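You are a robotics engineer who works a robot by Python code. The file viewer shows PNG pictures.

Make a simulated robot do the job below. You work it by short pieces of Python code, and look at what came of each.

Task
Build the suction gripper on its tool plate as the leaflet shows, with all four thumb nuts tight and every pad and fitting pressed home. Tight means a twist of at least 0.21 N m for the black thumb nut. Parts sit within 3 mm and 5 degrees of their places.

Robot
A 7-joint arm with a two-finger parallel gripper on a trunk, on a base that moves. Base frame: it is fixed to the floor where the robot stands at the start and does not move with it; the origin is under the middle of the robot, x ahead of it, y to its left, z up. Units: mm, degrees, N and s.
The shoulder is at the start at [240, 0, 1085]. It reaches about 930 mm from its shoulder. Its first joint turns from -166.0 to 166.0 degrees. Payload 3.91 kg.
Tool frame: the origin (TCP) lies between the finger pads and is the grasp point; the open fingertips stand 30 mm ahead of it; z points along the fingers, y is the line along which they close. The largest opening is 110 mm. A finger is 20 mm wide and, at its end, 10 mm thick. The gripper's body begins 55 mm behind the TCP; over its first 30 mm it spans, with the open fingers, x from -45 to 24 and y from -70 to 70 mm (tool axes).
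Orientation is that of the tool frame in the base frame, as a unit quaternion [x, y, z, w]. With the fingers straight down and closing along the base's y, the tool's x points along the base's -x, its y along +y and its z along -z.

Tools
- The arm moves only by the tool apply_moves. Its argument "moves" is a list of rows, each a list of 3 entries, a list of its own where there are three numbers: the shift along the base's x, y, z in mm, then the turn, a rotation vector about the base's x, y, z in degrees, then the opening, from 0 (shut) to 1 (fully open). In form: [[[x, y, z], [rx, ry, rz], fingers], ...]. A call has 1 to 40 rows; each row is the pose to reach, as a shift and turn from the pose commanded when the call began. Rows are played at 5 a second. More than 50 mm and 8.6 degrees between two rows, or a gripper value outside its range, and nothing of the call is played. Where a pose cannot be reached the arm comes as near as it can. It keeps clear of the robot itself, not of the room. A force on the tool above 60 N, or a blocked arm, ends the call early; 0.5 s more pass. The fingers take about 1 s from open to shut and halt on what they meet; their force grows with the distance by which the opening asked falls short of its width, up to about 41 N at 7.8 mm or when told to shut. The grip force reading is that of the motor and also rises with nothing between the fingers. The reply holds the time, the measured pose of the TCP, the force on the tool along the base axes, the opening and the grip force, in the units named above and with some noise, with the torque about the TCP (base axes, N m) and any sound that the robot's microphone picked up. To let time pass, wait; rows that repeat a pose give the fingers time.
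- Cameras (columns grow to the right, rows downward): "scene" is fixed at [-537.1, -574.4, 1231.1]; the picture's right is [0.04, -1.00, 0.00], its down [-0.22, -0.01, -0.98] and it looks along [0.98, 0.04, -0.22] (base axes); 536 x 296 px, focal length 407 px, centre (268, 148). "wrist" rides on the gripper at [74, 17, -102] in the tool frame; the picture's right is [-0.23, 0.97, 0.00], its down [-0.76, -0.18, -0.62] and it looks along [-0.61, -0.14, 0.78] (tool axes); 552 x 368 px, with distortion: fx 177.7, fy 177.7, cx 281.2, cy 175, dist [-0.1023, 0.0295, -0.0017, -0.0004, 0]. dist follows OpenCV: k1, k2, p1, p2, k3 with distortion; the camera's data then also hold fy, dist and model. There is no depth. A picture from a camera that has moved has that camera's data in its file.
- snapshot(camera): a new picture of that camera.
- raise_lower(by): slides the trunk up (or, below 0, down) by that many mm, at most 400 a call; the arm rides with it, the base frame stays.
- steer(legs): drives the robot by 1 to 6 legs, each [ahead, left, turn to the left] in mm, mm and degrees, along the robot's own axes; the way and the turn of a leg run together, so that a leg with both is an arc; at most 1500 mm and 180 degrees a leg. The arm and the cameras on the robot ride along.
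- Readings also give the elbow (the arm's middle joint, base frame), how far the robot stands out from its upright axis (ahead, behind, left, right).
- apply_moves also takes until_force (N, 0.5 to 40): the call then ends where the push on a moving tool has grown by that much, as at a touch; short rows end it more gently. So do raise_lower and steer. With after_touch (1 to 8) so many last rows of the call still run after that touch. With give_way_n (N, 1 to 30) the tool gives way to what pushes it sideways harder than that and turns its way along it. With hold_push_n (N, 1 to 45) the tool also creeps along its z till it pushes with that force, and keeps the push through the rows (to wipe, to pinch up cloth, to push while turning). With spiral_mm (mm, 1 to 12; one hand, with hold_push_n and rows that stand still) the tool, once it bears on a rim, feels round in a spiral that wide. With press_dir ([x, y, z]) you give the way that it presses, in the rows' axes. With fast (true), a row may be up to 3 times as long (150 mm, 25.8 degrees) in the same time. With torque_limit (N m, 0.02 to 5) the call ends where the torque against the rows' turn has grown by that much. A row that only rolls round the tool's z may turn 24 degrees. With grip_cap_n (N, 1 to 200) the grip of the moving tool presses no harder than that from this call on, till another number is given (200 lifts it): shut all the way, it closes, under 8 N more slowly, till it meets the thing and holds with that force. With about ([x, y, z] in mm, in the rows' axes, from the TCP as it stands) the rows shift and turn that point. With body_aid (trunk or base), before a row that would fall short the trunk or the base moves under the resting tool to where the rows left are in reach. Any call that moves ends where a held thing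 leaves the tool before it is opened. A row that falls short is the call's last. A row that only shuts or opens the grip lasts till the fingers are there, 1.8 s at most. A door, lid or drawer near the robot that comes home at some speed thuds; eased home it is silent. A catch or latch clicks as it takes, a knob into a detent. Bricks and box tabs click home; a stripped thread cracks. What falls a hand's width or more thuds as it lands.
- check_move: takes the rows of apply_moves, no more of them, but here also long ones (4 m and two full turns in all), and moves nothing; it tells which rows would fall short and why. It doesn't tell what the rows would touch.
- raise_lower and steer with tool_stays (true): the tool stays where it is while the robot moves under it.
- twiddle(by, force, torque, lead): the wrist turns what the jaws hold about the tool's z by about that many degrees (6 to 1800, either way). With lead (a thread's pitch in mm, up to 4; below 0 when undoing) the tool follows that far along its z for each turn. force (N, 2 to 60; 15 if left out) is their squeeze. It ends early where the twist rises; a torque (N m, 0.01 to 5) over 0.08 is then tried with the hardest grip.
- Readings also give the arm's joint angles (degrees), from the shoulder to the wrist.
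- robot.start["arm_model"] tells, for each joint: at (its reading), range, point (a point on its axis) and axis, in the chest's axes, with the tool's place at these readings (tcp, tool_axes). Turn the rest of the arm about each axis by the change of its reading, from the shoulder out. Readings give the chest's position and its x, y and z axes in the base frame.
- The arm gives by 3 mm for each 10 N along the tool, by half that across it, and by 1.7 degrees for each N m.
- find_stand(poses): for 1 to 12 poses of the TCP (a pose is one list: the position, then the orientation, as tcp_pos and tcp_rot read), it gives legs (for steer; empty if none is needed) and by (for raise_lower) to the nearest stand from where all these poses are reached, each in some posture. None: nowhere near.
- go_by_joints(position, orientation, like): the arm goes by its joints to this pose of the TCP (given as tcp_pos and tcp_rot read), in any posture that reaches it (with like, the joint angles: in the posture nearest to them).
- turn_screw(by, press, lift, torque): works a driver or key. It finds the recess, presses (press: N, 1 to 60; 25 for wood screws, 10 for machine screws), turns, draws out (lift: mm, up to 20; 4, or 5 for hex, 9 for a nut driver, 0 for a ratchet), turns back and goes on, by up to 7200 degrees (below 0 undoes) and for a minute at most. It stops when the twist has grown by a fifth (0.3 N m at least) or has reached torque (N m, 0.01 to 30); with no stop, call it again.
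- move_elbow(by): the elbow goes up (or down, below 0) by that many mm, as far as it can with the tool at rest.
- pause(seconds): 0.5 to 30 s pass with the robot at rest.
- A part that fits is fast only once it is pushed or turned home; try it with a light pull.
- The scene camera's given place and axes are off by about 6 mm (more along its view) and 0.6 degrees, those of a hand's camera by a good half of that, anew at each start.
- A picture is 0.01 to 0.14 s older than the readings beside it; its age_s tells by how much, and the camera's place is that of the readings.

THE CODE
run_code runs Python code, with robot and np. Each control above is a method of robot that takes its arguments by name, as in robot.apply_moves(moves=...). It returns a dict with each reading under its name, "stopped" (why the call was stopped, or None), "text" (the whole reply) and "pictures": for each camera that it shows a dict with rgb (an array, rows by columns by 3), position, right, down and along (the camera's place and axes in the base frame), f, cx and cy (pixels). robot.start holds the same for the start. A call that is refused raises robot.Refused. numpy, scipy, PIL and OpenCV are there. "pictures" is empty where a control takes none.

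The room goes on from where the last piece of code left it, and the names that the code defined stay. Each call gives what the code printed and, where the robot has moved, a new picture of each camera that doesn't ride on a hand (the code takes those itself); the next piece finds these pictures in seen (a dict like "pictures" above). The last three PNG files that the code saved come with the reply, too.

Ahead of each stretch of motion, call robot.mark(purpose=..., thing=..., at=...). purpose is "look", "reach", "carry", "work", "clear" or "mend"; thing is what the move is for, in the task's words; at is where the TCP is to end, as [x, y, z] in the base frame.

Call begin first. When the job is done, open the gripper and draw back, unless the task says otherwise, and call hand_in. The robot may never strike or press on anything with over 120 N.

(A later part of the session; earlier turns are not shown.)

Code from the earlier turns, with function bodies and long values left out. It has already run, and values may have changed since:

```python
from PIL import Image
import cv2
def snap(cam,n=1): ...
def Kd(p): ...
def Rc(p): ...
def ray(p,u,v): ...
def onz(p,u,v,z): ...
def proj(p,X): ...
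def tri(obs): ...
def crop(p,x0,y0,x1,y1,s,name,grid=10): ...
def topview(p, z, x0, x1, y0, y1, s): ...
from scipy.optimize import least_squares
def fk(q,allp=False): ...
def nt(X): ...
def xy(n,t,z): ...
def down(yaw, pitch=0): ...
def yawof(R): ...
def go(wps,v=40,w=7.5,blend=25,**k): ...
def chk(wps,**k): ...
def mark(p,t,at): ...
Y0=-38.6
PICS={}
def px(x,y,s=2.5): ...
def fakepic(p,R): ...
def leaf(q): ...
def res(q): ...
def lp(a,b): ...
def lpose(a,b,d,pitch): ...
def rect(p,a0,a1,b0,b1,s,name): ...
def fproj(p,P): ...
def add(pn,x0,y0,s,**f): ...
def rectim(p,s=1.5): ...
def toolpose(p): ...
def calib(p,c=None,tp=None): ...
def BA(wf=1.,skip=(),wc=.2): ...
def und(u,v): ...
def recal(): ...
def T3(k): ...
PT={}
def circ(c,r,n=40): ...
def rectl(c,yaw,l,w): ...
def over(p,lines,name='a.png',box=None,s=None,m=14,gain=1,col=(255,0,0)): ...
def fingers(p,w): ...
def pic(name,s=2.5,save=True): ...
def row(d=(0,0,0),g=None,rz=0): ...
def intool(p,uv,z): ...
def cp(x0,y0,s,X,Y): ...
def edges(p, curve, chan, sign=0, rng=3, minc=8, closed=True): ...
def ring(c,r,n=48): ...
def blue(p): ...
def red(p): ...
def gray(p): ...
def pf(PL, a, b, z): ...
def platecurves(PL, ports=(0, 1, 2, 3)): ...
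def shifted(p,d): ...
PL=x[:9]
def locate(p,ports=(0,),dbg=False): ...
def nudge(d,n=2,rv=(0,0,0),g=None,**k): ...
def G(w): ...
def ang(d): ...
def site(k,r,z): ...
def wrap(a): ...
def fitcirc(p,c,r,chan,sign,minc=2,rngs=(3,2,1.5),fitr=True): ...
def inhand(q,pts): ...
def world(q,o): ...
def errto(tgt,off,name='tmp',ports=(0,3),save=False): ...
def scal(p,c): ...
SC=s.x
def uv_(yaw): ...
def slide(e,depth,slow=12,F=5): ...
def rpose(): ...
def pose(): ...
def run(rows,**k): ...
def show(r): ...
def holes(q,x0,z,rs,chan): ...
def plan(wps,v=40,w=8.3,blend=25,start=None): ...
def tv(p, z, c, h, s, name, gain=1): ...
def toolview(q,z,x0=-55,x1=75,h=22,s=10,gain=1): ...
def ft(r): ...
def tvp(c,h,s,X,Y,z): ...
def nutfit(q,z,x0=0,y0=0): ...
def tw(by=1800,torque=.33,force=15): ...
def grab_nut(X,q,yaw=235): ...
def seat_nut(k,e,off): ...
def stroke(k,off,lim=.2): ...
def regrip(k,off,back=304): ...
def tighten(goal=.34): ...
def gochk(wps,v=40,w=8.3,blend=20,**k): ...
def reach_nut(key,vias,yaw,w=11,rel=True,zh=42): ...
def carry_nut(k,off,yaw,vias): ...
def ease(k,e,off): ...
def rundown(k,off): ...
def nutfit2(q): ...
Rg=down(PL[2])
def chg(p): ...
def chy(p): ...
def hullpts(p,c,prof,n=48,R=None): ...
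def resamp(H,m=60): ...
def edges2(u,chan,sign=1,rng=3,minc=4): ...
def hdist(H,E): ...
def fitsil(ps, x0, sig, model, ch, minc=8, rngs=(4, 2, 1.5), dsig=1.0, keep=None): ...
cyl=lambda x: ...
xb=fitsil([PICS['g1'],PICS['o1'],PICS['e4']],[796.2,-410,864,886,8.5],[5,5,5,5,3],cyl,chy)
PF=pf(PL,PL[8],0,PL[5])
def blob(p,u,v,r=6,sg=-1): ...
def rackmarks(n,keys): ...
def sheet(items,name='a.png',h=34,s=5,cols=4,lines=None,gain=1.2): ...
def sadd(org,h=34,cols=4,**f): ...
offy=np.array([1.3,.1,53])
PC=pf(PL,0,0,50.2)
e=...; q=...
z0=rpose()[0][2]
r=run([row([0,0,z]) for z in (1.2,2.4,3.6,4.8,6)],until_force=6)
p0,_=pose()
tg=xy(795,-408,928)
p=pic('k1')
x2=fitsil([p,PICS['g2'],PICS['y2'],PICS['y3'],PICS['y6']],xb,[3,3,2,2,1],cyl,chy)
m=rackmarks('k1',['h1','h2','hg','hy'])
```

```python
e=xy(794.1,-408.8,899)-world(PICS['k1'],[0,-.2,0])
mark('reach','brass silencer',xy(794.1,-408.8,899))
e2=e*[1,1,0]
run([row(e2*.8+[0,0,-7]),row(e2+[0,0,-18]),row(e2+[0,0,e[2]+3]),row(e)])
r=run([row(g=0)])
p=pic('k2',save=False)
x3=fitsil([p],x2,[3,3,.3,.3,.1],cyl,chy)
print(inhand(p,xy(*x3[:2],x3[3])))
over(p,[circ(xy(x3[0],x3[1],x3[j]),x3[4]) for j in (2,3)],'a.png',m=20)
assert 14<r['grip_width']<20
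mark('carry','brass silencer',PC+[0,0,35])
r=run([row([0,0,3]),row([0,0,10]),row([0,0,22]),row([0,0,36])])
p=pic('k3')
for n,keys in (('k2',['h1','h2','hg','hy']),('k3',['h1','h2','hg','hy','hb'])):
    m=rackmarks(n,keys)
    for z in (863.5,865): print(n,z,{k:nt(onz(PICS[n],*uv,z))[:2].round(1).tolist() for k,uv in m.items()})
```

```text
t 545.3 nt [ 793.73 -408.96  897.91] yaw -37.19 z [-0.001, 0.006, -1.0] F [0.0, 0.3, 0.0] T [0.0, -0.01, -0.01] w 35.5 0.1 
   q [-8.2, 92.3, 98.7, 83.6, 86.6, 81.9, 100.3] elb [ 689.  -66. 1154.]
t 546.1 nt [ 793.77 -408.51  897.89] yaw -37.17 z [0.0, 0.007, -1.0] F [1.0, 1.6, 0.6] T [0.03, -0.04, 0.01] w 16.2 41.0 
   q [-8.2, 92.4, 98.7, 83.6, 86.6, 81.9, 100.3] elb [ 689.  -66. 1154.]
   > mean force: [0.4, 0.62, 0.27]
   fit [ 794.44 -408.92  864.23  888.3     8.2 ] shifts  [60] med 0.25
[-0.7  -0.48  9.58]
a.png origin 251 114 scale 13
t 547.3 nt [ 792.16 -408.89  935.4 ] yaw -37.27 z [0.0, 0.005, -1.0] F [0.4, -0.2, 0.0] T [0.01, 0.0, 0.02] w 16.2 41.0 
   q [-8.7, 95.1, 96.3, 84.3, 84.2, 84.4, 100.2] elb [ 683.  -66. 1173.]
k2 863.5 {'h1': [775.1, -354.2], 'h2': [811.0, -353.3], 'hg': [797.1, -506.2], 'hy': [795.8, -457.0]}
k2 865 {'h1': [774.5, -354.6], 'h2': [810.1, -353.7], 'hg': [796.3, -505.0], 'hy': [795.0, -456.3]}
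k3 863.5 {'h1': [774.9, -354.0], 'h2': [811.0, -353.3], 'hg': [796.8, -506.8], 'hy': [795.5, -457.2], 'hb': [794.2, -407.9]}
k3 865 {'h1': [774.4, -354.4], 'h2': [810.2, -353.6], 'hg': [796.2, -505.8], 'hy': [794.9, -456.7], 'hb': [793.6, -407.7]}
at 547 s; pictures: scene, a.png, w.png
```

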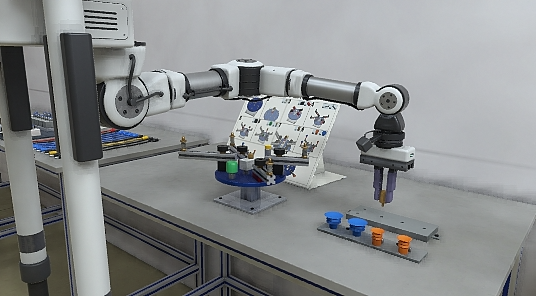

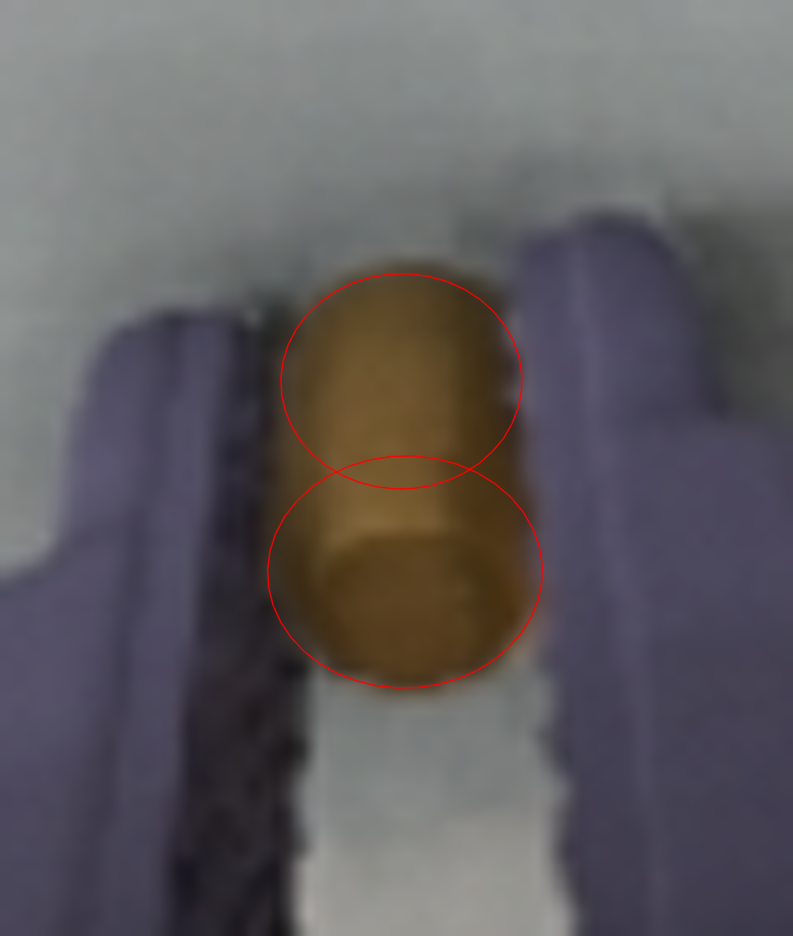

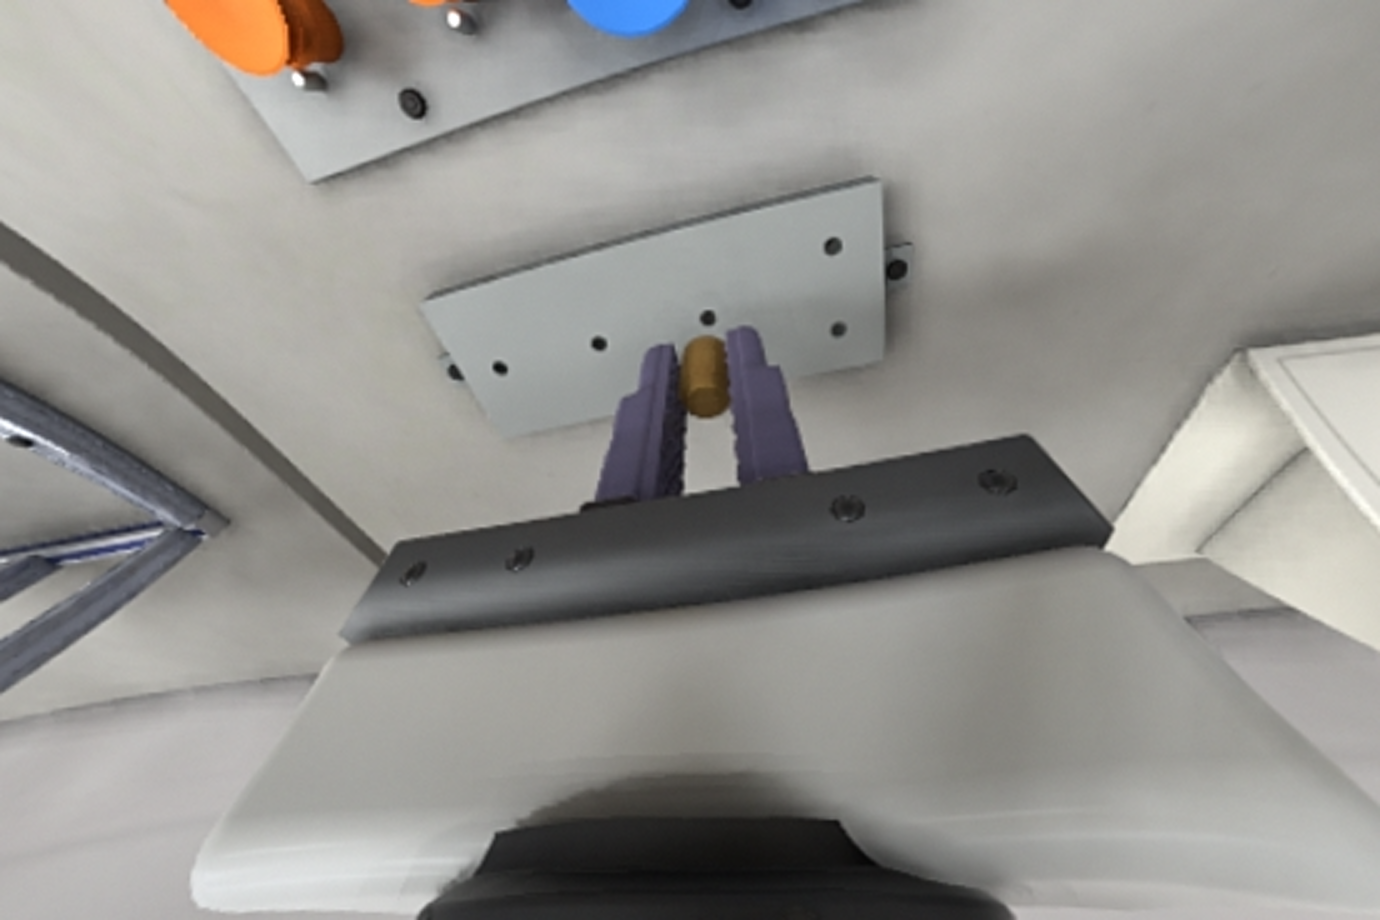

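```python
offk=np.array([-.7,0,46])
# refine the white block's port from pictures already taken
for n in ('y4','y5','y6'):
    q=locate(PICS[n],ports=())
    for z in (978,979): 
        c,rr,k,md=fitcirc(q,[PC[0],PC[1],z],8,chy(q),1,minc=6); print(n,z,nt(c).round(2),round(rr,2),k,md)
tg=PC+[0,0,7]-Rg.apply(offk)
p0,_=pose()
gochk([(p0+[0,0,40],Rg),(xy(745,-280,1082),Rg),(tg*[1,1,0]+[0,0,1082],Rg),(tg+[0,0,15],Rg),(tg,Rg)],v=42,blend=20)
e,q=errto(PC,offk,'k4',ports=(),save=True)
over(q,[circ(PC,8),circ(PC,3.2),circ(world(q,[-.7,-.3,33.7]),8.4),circ(pf(PL,0,0,0),94.12,120)],'a.png',box=(200,20,370,190))
```

```text
locate [-0.7  -1.19  0.19] n 61 med 0.06
y4 978 [686.65 -84.93 978.  ] 7.87 32 0.07
y4 979 [686.63 -84.82 979.  ] 7.81 32 0.07
   locate [-0.38 -0.29 -0.5 ] n 65 med 0.06
y5 978 [686.63 -84.97 978.  ] 7.91 32 0.06
y5 979 [686.61 -84.83 979.  ] 7.83 32 0.06
   locate [-0.39 -0.29 -0.4 ] n 65 med 0.06
y6 978 [686.62 -84.97 978.  ] 7.92 32 0.07
y6 979 [686.6  -84.83 979.  ] 7.85 32 0.07
t 550.6 nt [ 688.15  -84.8  1032.29] yaw -37.28 z [0.002, -0.005, -1.0] F [0.1, -0.1, 0.0] T [0.0, 0.04, 0.0] w 16.2 41.0 
   q [-65.8, 97.8, 77.8, 129.2, 76.4, 94.1, 110.5] elb [ 518.  236. 1199.]
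   locate [-1.77 -0.49 -1.01] n 93 med 0.09
   err [-0.73  0.47 -6.55]
a.png origin 200 20 scale 5
at 551 s; pictures: scene, w.png, a.png
```

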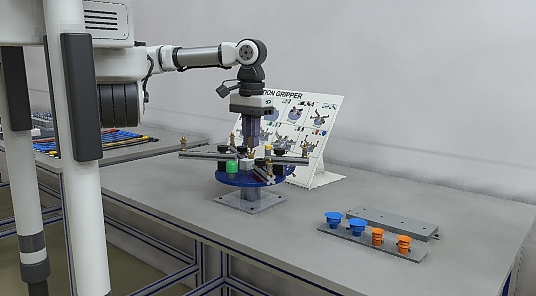

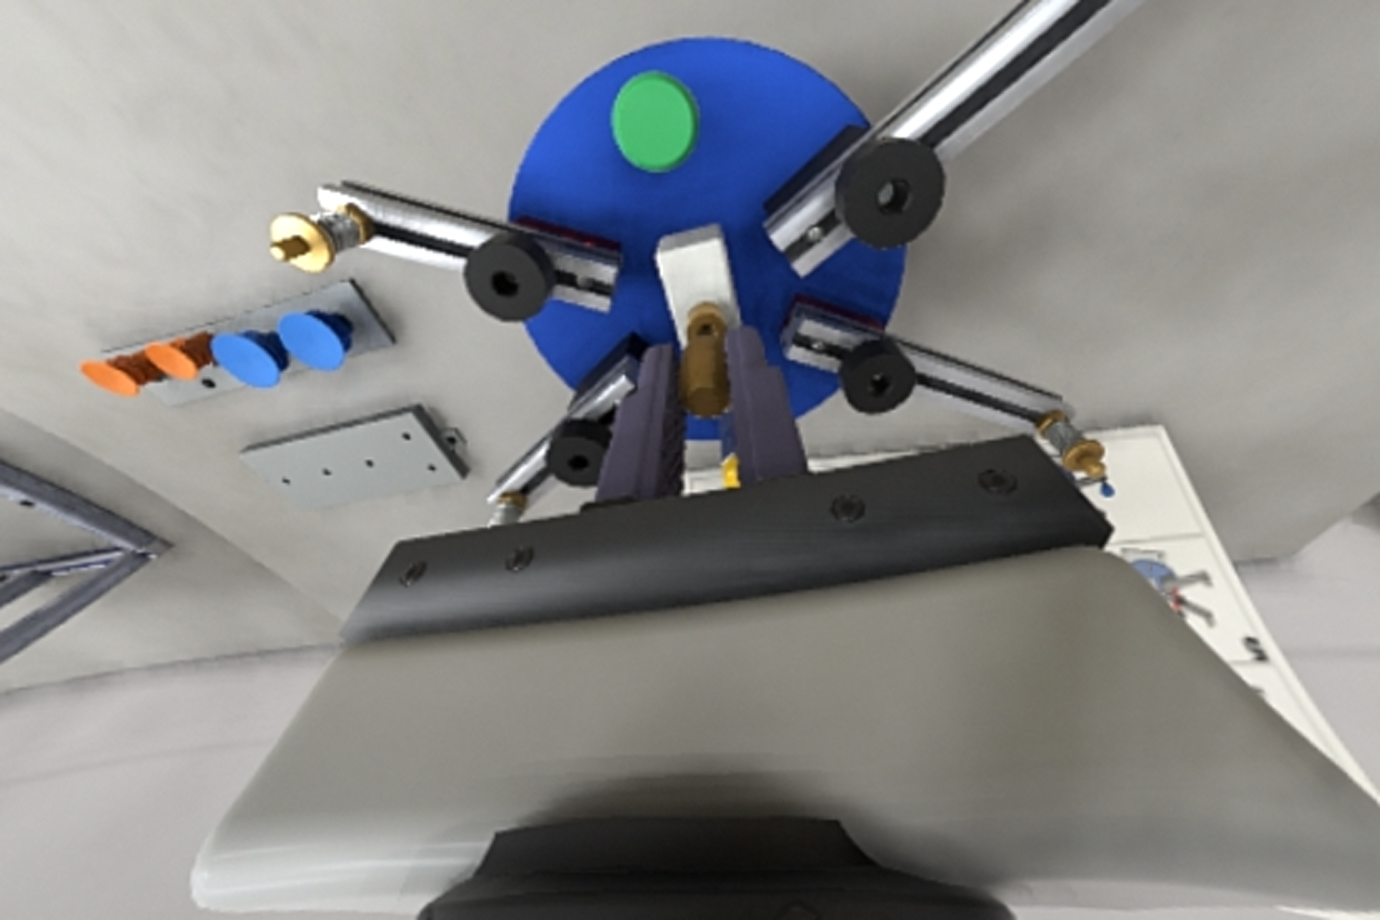

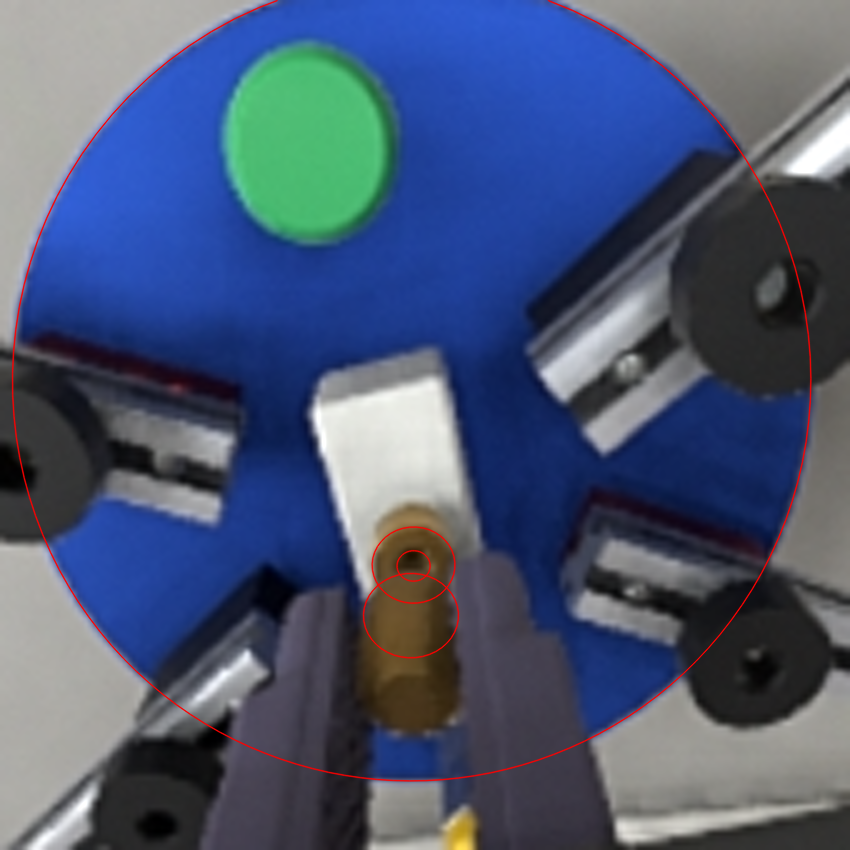

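```python
mark('work','brass silencer',PC+[0,0,34])
e=xy(-.65,.4,0)
r=run([row(e+[0,0,-z]) for z in (1,3,5,7,9,11.5,14,16.5,19,21,23)],until_force=4); ft(r)
e,q=errto(PC,offk,'k5',ports=(),save=False)
if e[2]>6:
    r=run([row([0,0,-z]) for z in (1.5,3,4.5,6,7.5,9,10.5)],until_force=18); ft(r)
    e,q=errto(PC,offk,'k6',ports=(),save=True)
```

```text
t 552.7 nt [ 685.16  -84.62 1017.27] yaw -37.24 z [-0.0, -0.003, -1.0] F [-0.9, 0.4, -1.3] T [0.02, 0.03, 0.02] w 16.2 40.6 
   q [-66.0, 96.9, 79.6, 130.0, 78.1, 93.2, 110.3] elb [ 522.  234. 1194.]
   > stopped in row 8: the force on the tool changed by as much as was asked; the commanded pose now lies on the row's line, as far along as the tool got
   tool F [ 0.96 -0.22  1.3 ] T [0.002, 0.036, -0.02]
   locate [-0.04 -0.43  0.92] n 90 med 0.09
   err [0.66 0.25 6.55]
t 554.4 nt [ 684.89  -85.32 1015.14] yaw -37.26 z [-0.004, -0.003, -1.0] F [-1.2, 2.5, 16.7] T [0.12, 0.17, -0.01] w 16.2 41.2 
   q [-65.9, 96.6, 80.3, 130.0, 78.6, 93.0, 110.4] elb [ 520.  234. 1190.]
   > heard: snap
   tool F [  2.46   1.22 -16.7 ] T [0.007, 0.208, 0.009]
   locate [ 0.15  0.64 -0.72] n 89 med 0.08
   err [ 0.9  -0.02 10.32]
at 554 s; pictures: scene, w.png
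```

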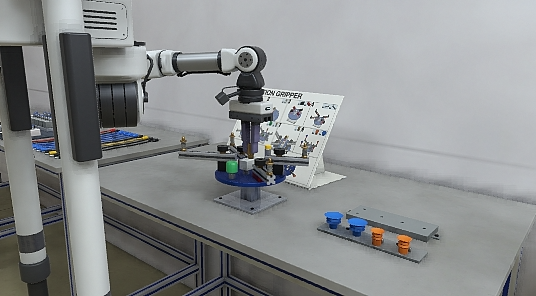

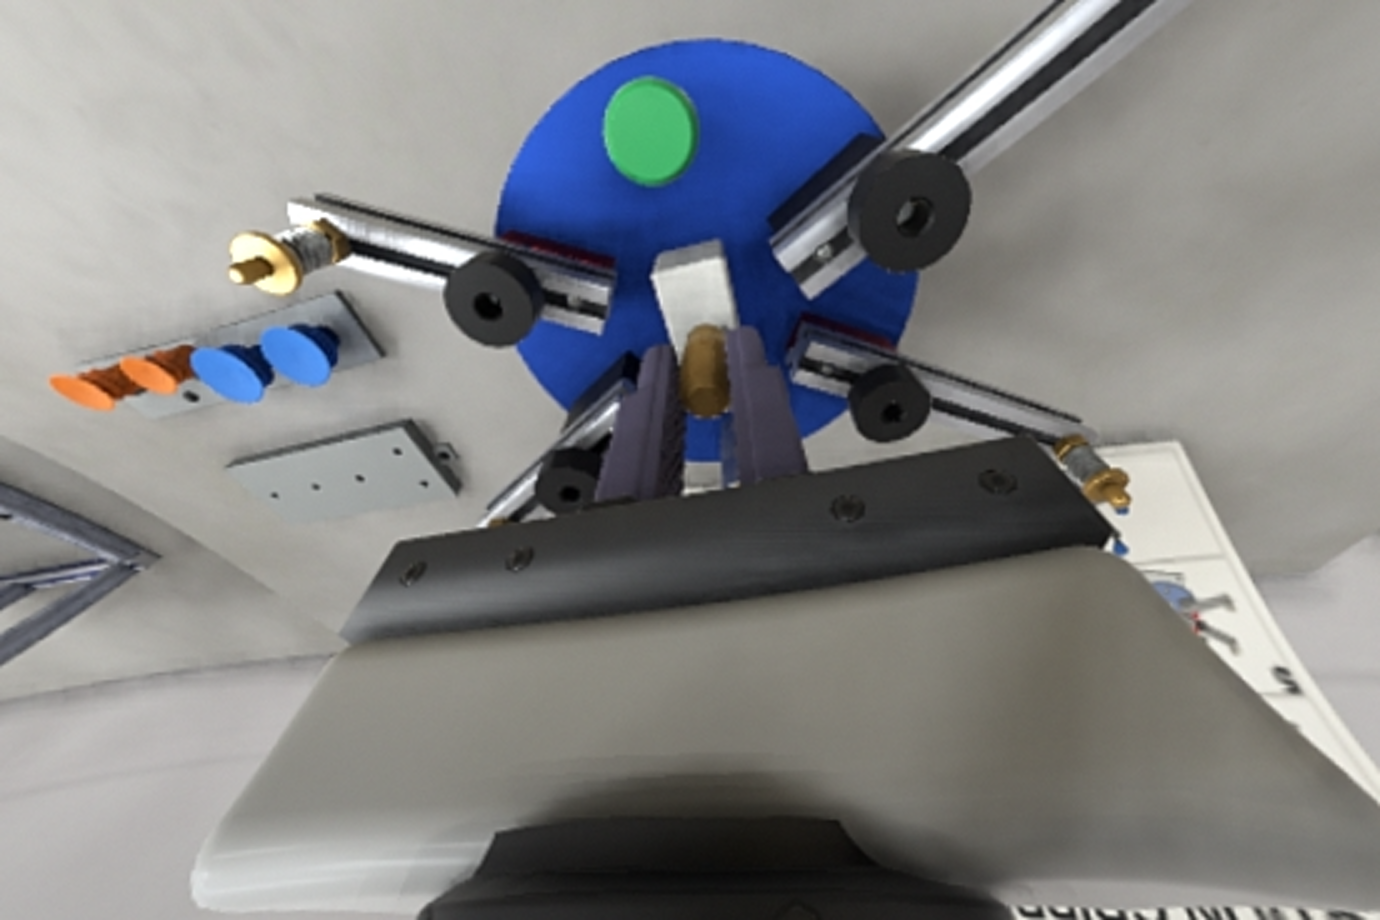

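```python
r=run([row([0,0,z]) for z in (2.5,5,7,8.5,10)],until_force=21); ft(r)
e,q=errto(PC,offk,'k7',ports=(),save=False)
S=scal(seen['scene'],SC)
u=proj(S,xy(674,-430,870))[0]; x0,y0=int(u[0])-60,int(u[1])-30
Image.fromarray(cv2.resize(S['rgb'][y0:y0+60,x0:x0+120],None,fx=11,fy=11,interpolation=cv2.INTER_CUBIC)).save('b.png'); print(x0,y0)
names=list(PICS.keys())
for k in ('bl1','or2'):
    X=PT[k]-[0,0,15]; out=[]
    for n in names:
        p=PICS[n]; u=fproj(p,X)[0]; d=X-p['position']
        if 15<u[0]<537 and 15<u[1]<240-u[0]*.17 and d@p['along']>0.45*np.linalg.norm(d): out.append((n,int(np.linalg.norm(d)),int(np.degrees(np.arcsin(-d[2]/np.linalg.norm(d))))))
    print(k,out)
```

```text
t 555.8 nt [ 686.17  -84.29 1017.45] yaw -37.26 z [-0.003, -0.002, -1.0] F [-3.4, 0.8, -1.3] T [0.03, 0.15, 0.0] w 16.2 40.8 
   q [-66.0, 96.9, 79.6, 129.8, 77.9, 93.3, 110.5] elb [ 520.  238. 1195.]
   > heard: pop
   tool F [ 3.19 -1.42  1.31] T [0.067, 0.138, -0.0]
   locate [-0.82 -0.54  0.92] n 90 med 0.09
   err [0.57 0.06 6.37]
305 201
bl1 [('o1', 396, 65), ('o2', 475, 45), ('W0', 645, 39), ('o3', 353, 56), ('e5', 369, 39), ('e6', 362, 38), ('e7', 358, 37), ('e8', 358, 37), ('e9', 358, 37), ('s2', 225, 44), ('s5', 386, 43), ('s6', 383, 42), ('n6', 448, 32), ('n7', 447, 31), ('g4', 382, 36), ('g5', 373, 34), ('g6', 373, 34), ('y4', 365, 40), ('y5', 353, 38), ('y6', 353, 38), ('k4', 390, 43), ('k5', 380, 41), ('k6', 379, 41), ('k7', 381, 41)]
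or2 [('o1', 458, 51), ('o2', 600, 34), ('W0', 687, 37), ('o3', 464, 39), ('e1', 257, 45), ('e4', 256, 44), ('e5', 504, 27), ('e6', 499, 26), ('s1', 264, 40), ('s1b', 264, 40), ('s2', 282, 33), ('s3', 267, 27), ('s4', 267, 27), ('g4', 511, 26), ('g5', 505, 24), ('g6', 505, 24), ('k4', 519, 30), ('k5', 512, 29), ('k6', 511, 29), ('k7', 513, 29)]
at 556 s; pictures: scene, b.png
```

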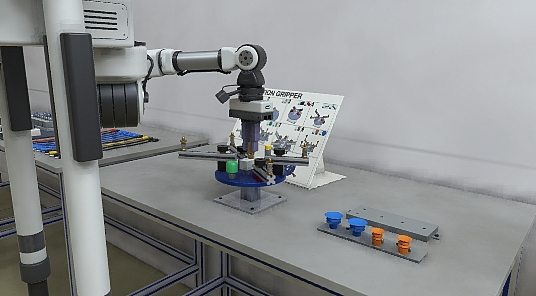

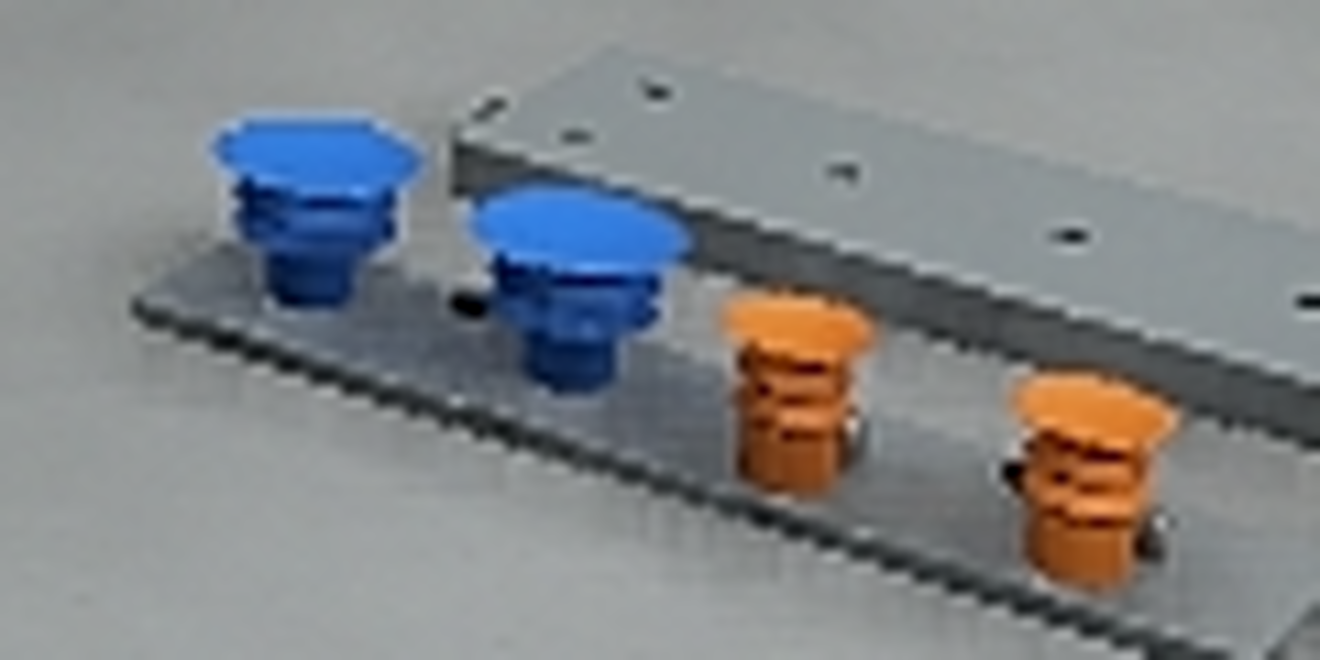

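```python
mark('mend','brass silencer',PC+[0,0,35])
e=xy(.3,-.1,0)
r=run([row(e+[0,0,-z]) for z in (1.5,3,4.5,6,7.5,9,10.5,12,13.5)],until_force=18); ft(r)
e,q=errto(PC,offk,'k8',ports=(),save=True)
```

```text
t 558.2 nt [ 685.7   -84.47 1014.32] yaw -37.13 z [-0.003, -0.001, -1.0] F [-3.7, 2.6, 2.2] T [0.09, 0.11, -0.02] w 16.2 40.6 
   q [-65.9, 96.7, 80.2, 130.0, 78.4, 93.0, 110.4] elb [ 521.  235. 1192.]
   > heard: snap
   > stopped in row 9: the force on the tool changed by as much as was asked; the commanded pose now lies on the row's line, as far along as the tool got
   tool F [ 4.52 -0.17 -2.2 ] T [-0.005, 0.142, 0.02]
   locate [-0.73 -0.33  0.04] n 89 med 0.06
   err [ 0.96  0.02 10.38]
at 558 s; pictures: scene, w.png
```

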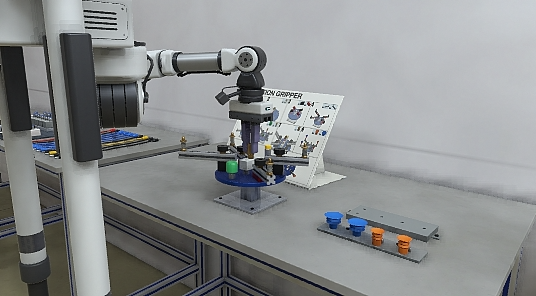

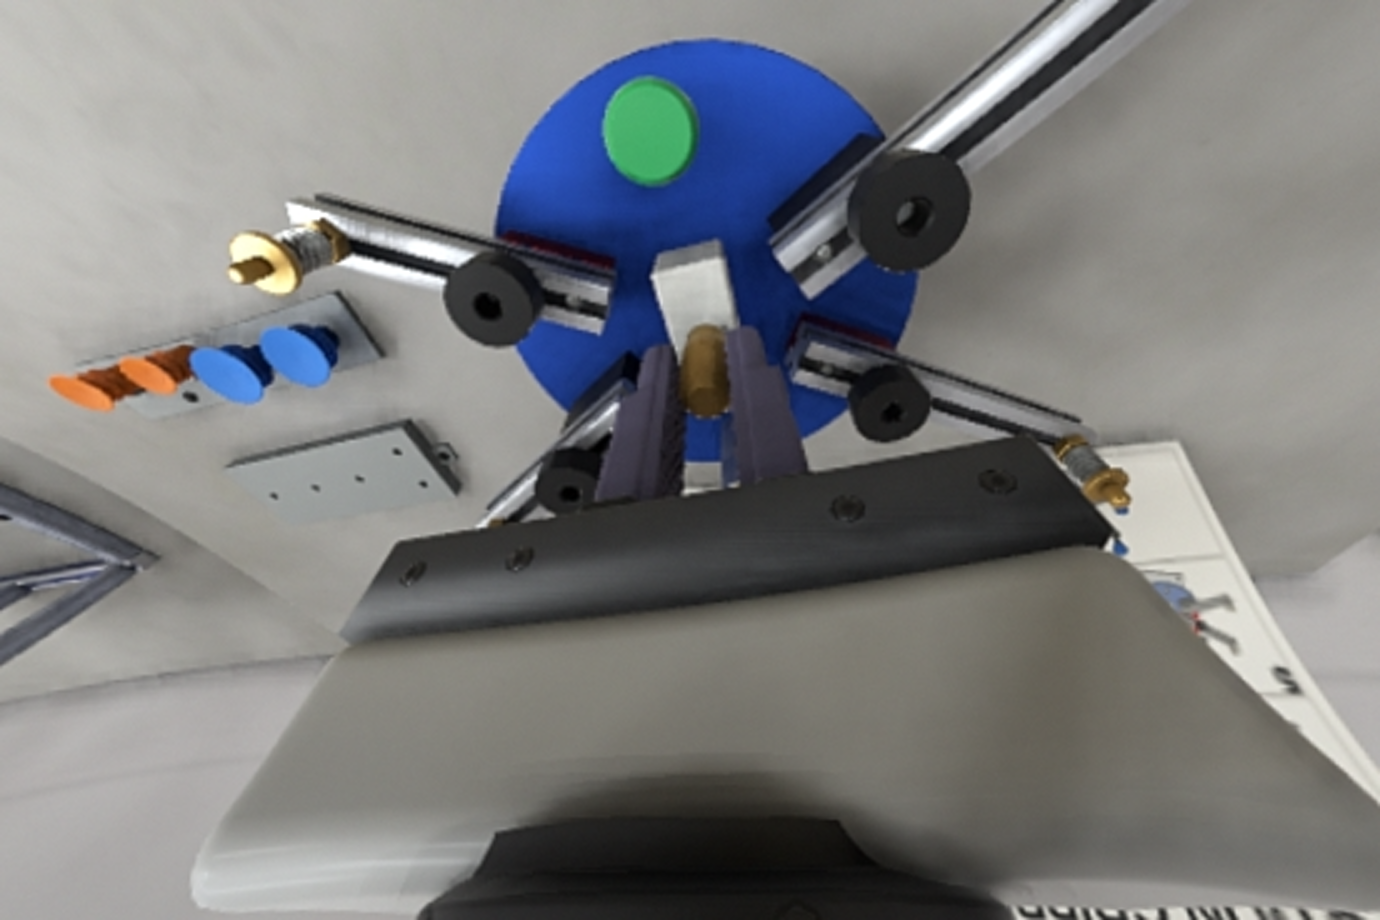

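```python
org=sheet([('s2',PT['bl1']-[0,0,15]),('s3',PT['bl2']-[0,0,15]),('y5',PT['bl1']-[0,0,15]),('s3',PT['or1']-[0,0,15]),('s1',PT['or2']-[0,0,15]),('e1',PT['or2']-[0,0,15])],h=46,s=5,cols=3,gain=1.5)
```

```text
at 558 s; pictures: a.png
```

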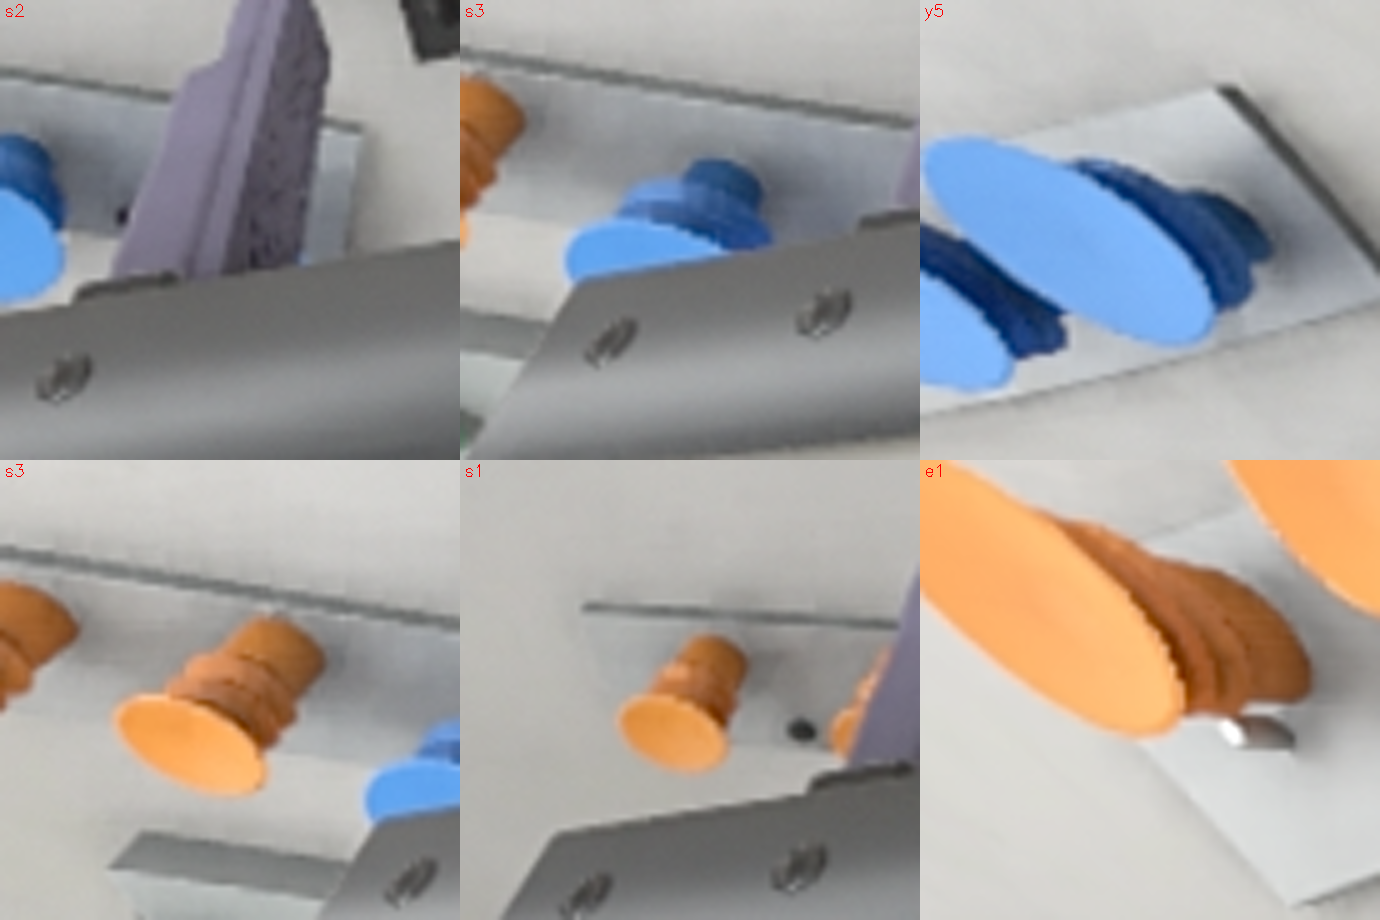

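```python
p0,_=pose()
mark('clear','brass silencer',p0+[0,0,50])
run([row(g=G(54))])
R45=down(45+Y0)
tg=PT['bl1']*[1,1,0]+[0,0,930]
mark('reach','blue pad',tg)
gochk([(p0+[0,0,25],Rg),(p0+[0,0,52],Rg),(xy(682,-270,1062),down(28+Y0)),(tg+[0,0,70],R45),(tg,R45)],v=42,blend=18)
p=pic('p1')
disc=lambda x:(xy(x[0],x[1],0),[(x[2],x[3])])
def chb(p): a=p['rgb'].astype(float); return a[...,2]-a[...,0]
over(p,[circ(PT['bl1'],20),circ(PT['bl1']-[0,0,32],9),circ(PT['bl1']-[0,0,17],16),circ(PT['bl2'],20)],'a.png',m=20)
```

```text
t 559.5 nt [ 685.62  -84.41 1014.41] yaw -37.12 z [-0.004, -0.001, -1.0] F [-1.1, -0.5, 0.2] T [-0.04, 0.03, -0.03] w 54.4 0.0 
   q [-66.0, 96.7, 80.1, 130.0, 78.4, 93.0, 110.3] elb [ 520.  236. 1192.]
   > mean force: [0.04, 0.28, -0.32]
t 562.3 nt [ 679.62 -346.1   927.08] yaw 6.46 z [0.006, -0.0, -1.0] F [0.0, -0.2, 0.5] T [-0.02, 0.02, -0.01] w 54.4 0.0 
   q [-20.2, 102.4, 100.1, 113.9, 82.7, 76.2, 39.9] elb [ 671.    4. 1215.]
a.png origin 175 57 scale 8
at 562 s; pictures: scene, w.png, a.png
```

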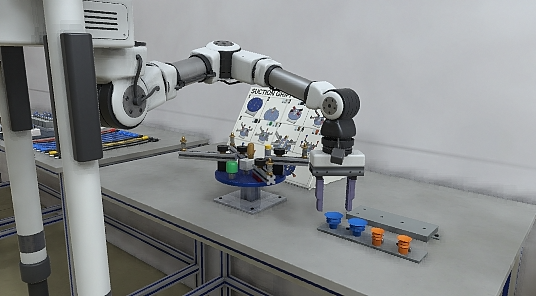

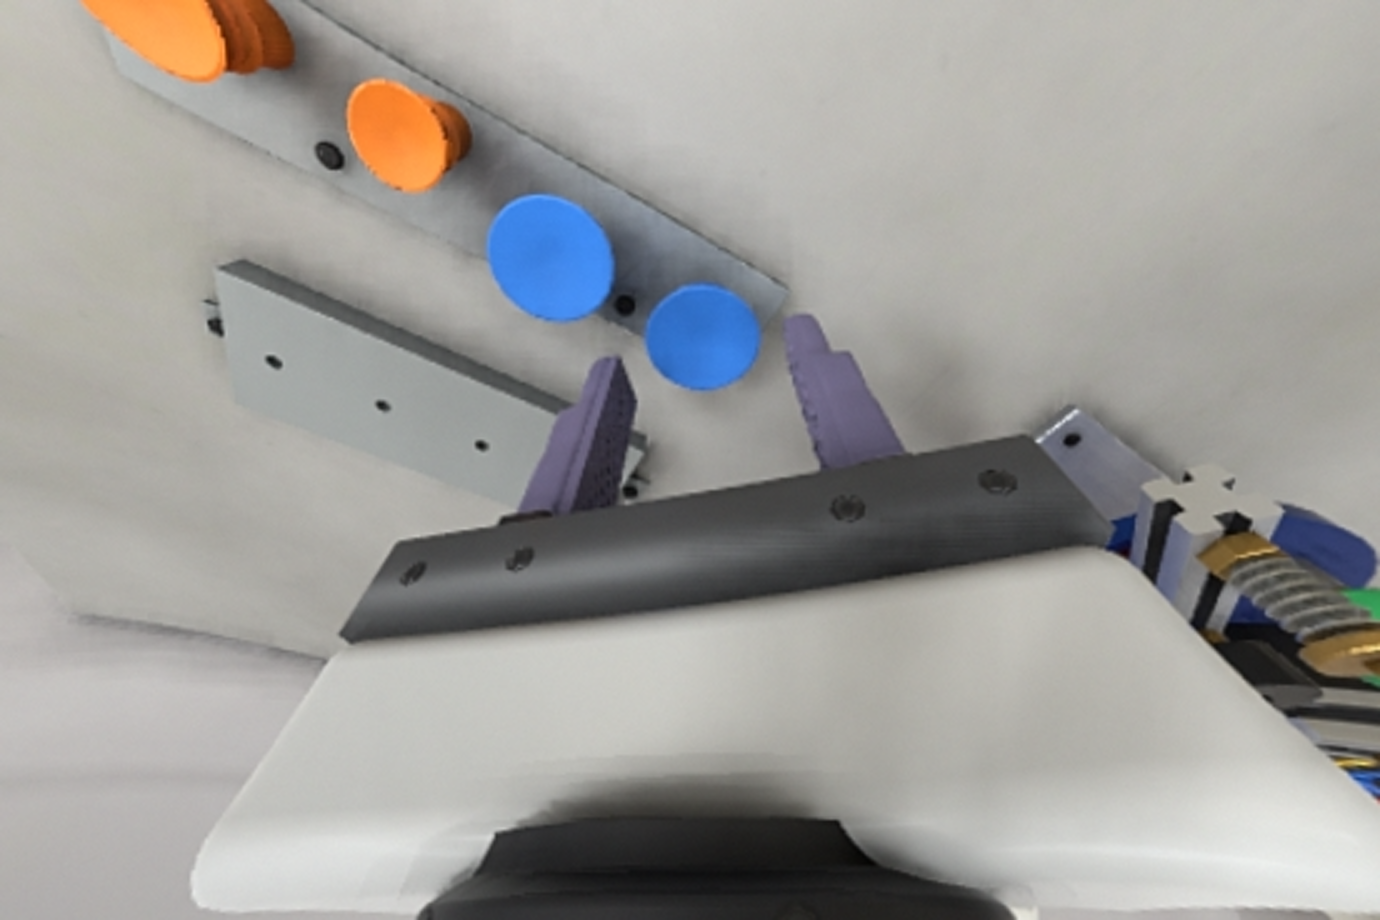

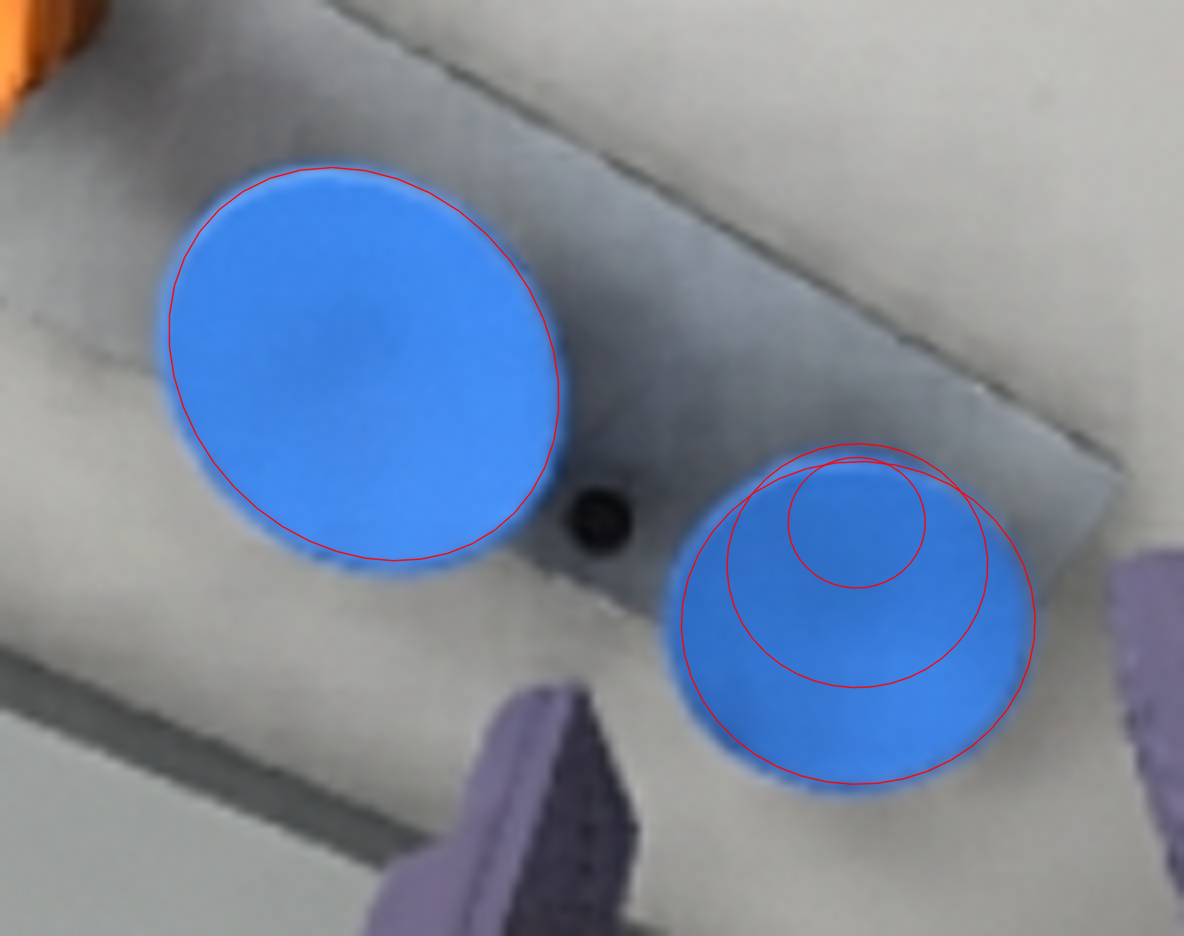

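```python
def fitlip(ps,c,r,ch,minc=10,rngs=(4,2,1.5),dsig=1.,zs=3,rs=2):
    y=np.r_[nt(c),r,np.zeros(3*(len(ps)-1))]; y0=y.copy()
    C=lambda y,i: ring(xy(*y[:3])+(y[1+3*i:4+3*i] if i else 0),y[3],64)
    for rng in rngs:
        E=[edges(p,C(y,i),ch(p),1,rng,minc) for i,p in enumerate(ps)]
        s=least_squares(lambda y:np.concatenate([[(y[2]-y0[2])/zs*.4,(y[3]-y0[3])/rs*.4],y[4:]/dsig*.4]+[.6*np.sum((fproj(p,C(y,i))-E[i][0])*E[i][1],1)[E[i][2]] for i,p in enumerate(ps)]),y,loss='cauchy',f_scale=.25); y=s.x
    print('   lip',y[:4].round(2),nt(y[4:].reshape(-1,3)).round(1).tolist(),[int(e[2].sum()) for e in E],'med %.2f'%np.median(abs(s.fun)))
    return xy(*y[:3]),y[3]
P_=lambda *n:[PICS[k] for k in n]
c1,r1=fitlip(P_('p1','o1','y4','y5','k4','k5'),PT['bl1'],21,chb)
c2,r2=fitlip(P_('p1','o1','k4','k5','s1'),PT['bl2'],21,chb)
c3,r3=fitlip(P_('p1','o1','s1','s3'),PT['or1'],14.5,chy)
c4,r4=fitlip(P_('s1','o1','k4','s2'),PT['or2'],14.5,chy)
print(inhand(PICS['p1'],c1))
over(PICS['p1'],[circ(c1,r1),circ(c2,r2),circ(c3,r3),circ(c4,r4)],'a.png',m=10)
```

```text
lip [ 678.56 -348.08  885.71   20.81] [[0.1, 0.1, 0.4], [1.2, 1.0, -0.7], [0.5, -0.2, -0.5], [1.3, -0.3, 0.1], [-0.3, -0.1, -1.6]] [64, 64, 64, 64, 64, 64] med 0.06
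   lip [ 680.2  -405.78  885.61   20.83] [[-0.1, -0.1, 0.1], [1.2, -0.9, 0.1], [-0.6, -0.2, -1.3], [-0.1, 0.1, -0.1]] [64, 64, 64, 64, 9] med 0.04
   lip [ 668.84 -457.46  885.88   13.86] [[-0.0, -0.4, 0.1], [0.1, -0.1, 0.2], [-0.2, -0.3, -0.9]] [62, 64, 18, 64] med 0.05
   lip [ 672.06 -512.95  885.74   13.71] [[-0.2, 0.1, -0.1], [0.8, -0.4, 0.1], [-0.8, -0.2, -0.6]] [64, 62, 64, 63] med 0.04
[ 2.4  -0.61 41.36]
a.png origin 0 0 scale 4
at 562 s; pictures: a.png
```

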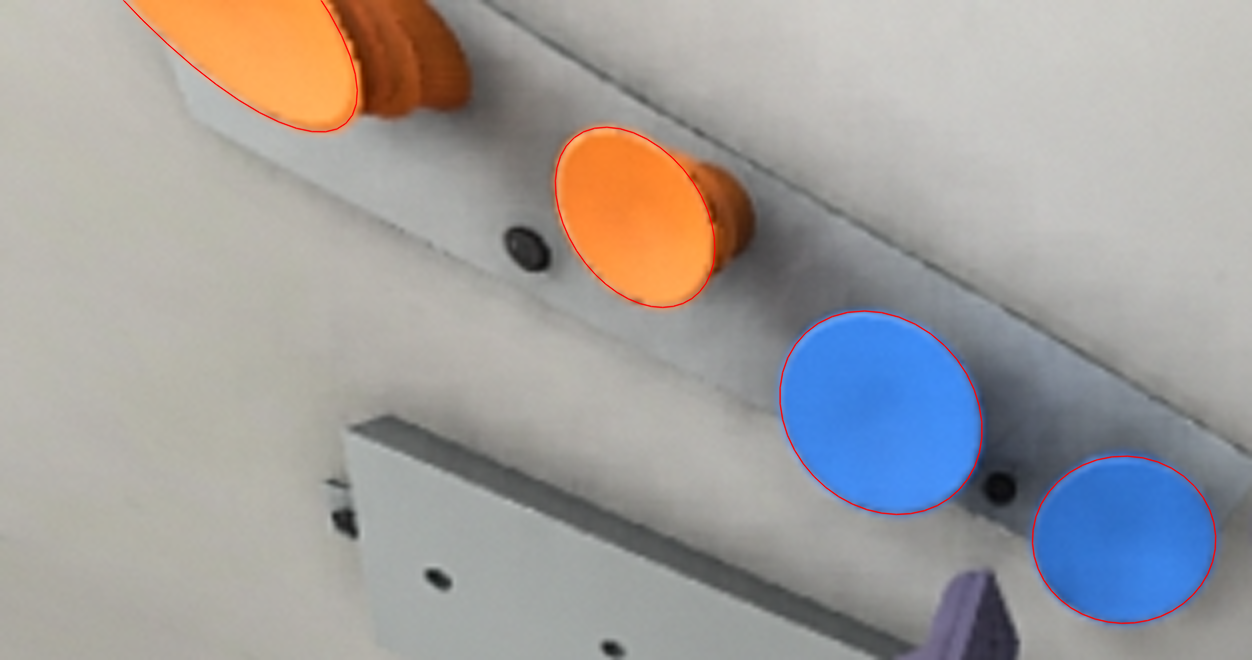

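```python
tg=c1*[1,1,0]+[0,0,896]
e=tg-world(PICS['p1'],[0,-.2,0])
mark('reach','blue pad',tg)
e2=e*[1,1,0]
run([row(e2*.8+[0,0,-7]),row(e2+[0,0,-19]),row(e2+[0,0,e[2]+3]),row(e)])
p=pic('p2a',save=False)
ca,_=fitlip([p],c1,r1,chb,zs=.5,rs=.05); print(inhand(p,ca))
r=run([row(g=0)])
p=pic('p2')
cb,_=fitlip([p],c1,r1,chb,zs=.5,rs=.05); print(inhand(p,cb))
over(p,[circ(cb,r1)],'a.png',m=20)
```

```text
t 563.4 nt [ 678.26 -349.37  898.46] yaw 6.37 z [0.005, -0.002, -1.0] F [-0.3, -0.9, -0.4] T [0.01, 0.02, 0.0] w 54.4 0.1 
   q [-19.0, 100.2, 103.2, 113.4, 85.9, 74.1, 39.0] elb [ 676.   -0. 1201.]
   lip [ 678.72 -348.72  885.85   20.96] [] [57] med 0.04
[-0.73  0.17 12.62]
t 564.5 nt [ 678.29 -349.39  898.57] yaw 6.37 z [0.005, -0.002, -1.0] F [-1.0, -0.5, -1.2] T [0.01, 0.0, 0.01] w 39.2 41.0 
   q [-19.0, 100.2, 103.2, 113.4, 85.9, 74.1, 38.9] elb [ 679.   -5. 1200.]
   > mean force: [0.02, 0.01, 0.14]
   lip [ 678.88 -348.88  886.1    20.82] [] [55] med 0.09
[-0.73 -0.02 12.48]
a.png origin 235 111 scale 11
at 565 s; pictures: scene, w.png, a.png
```

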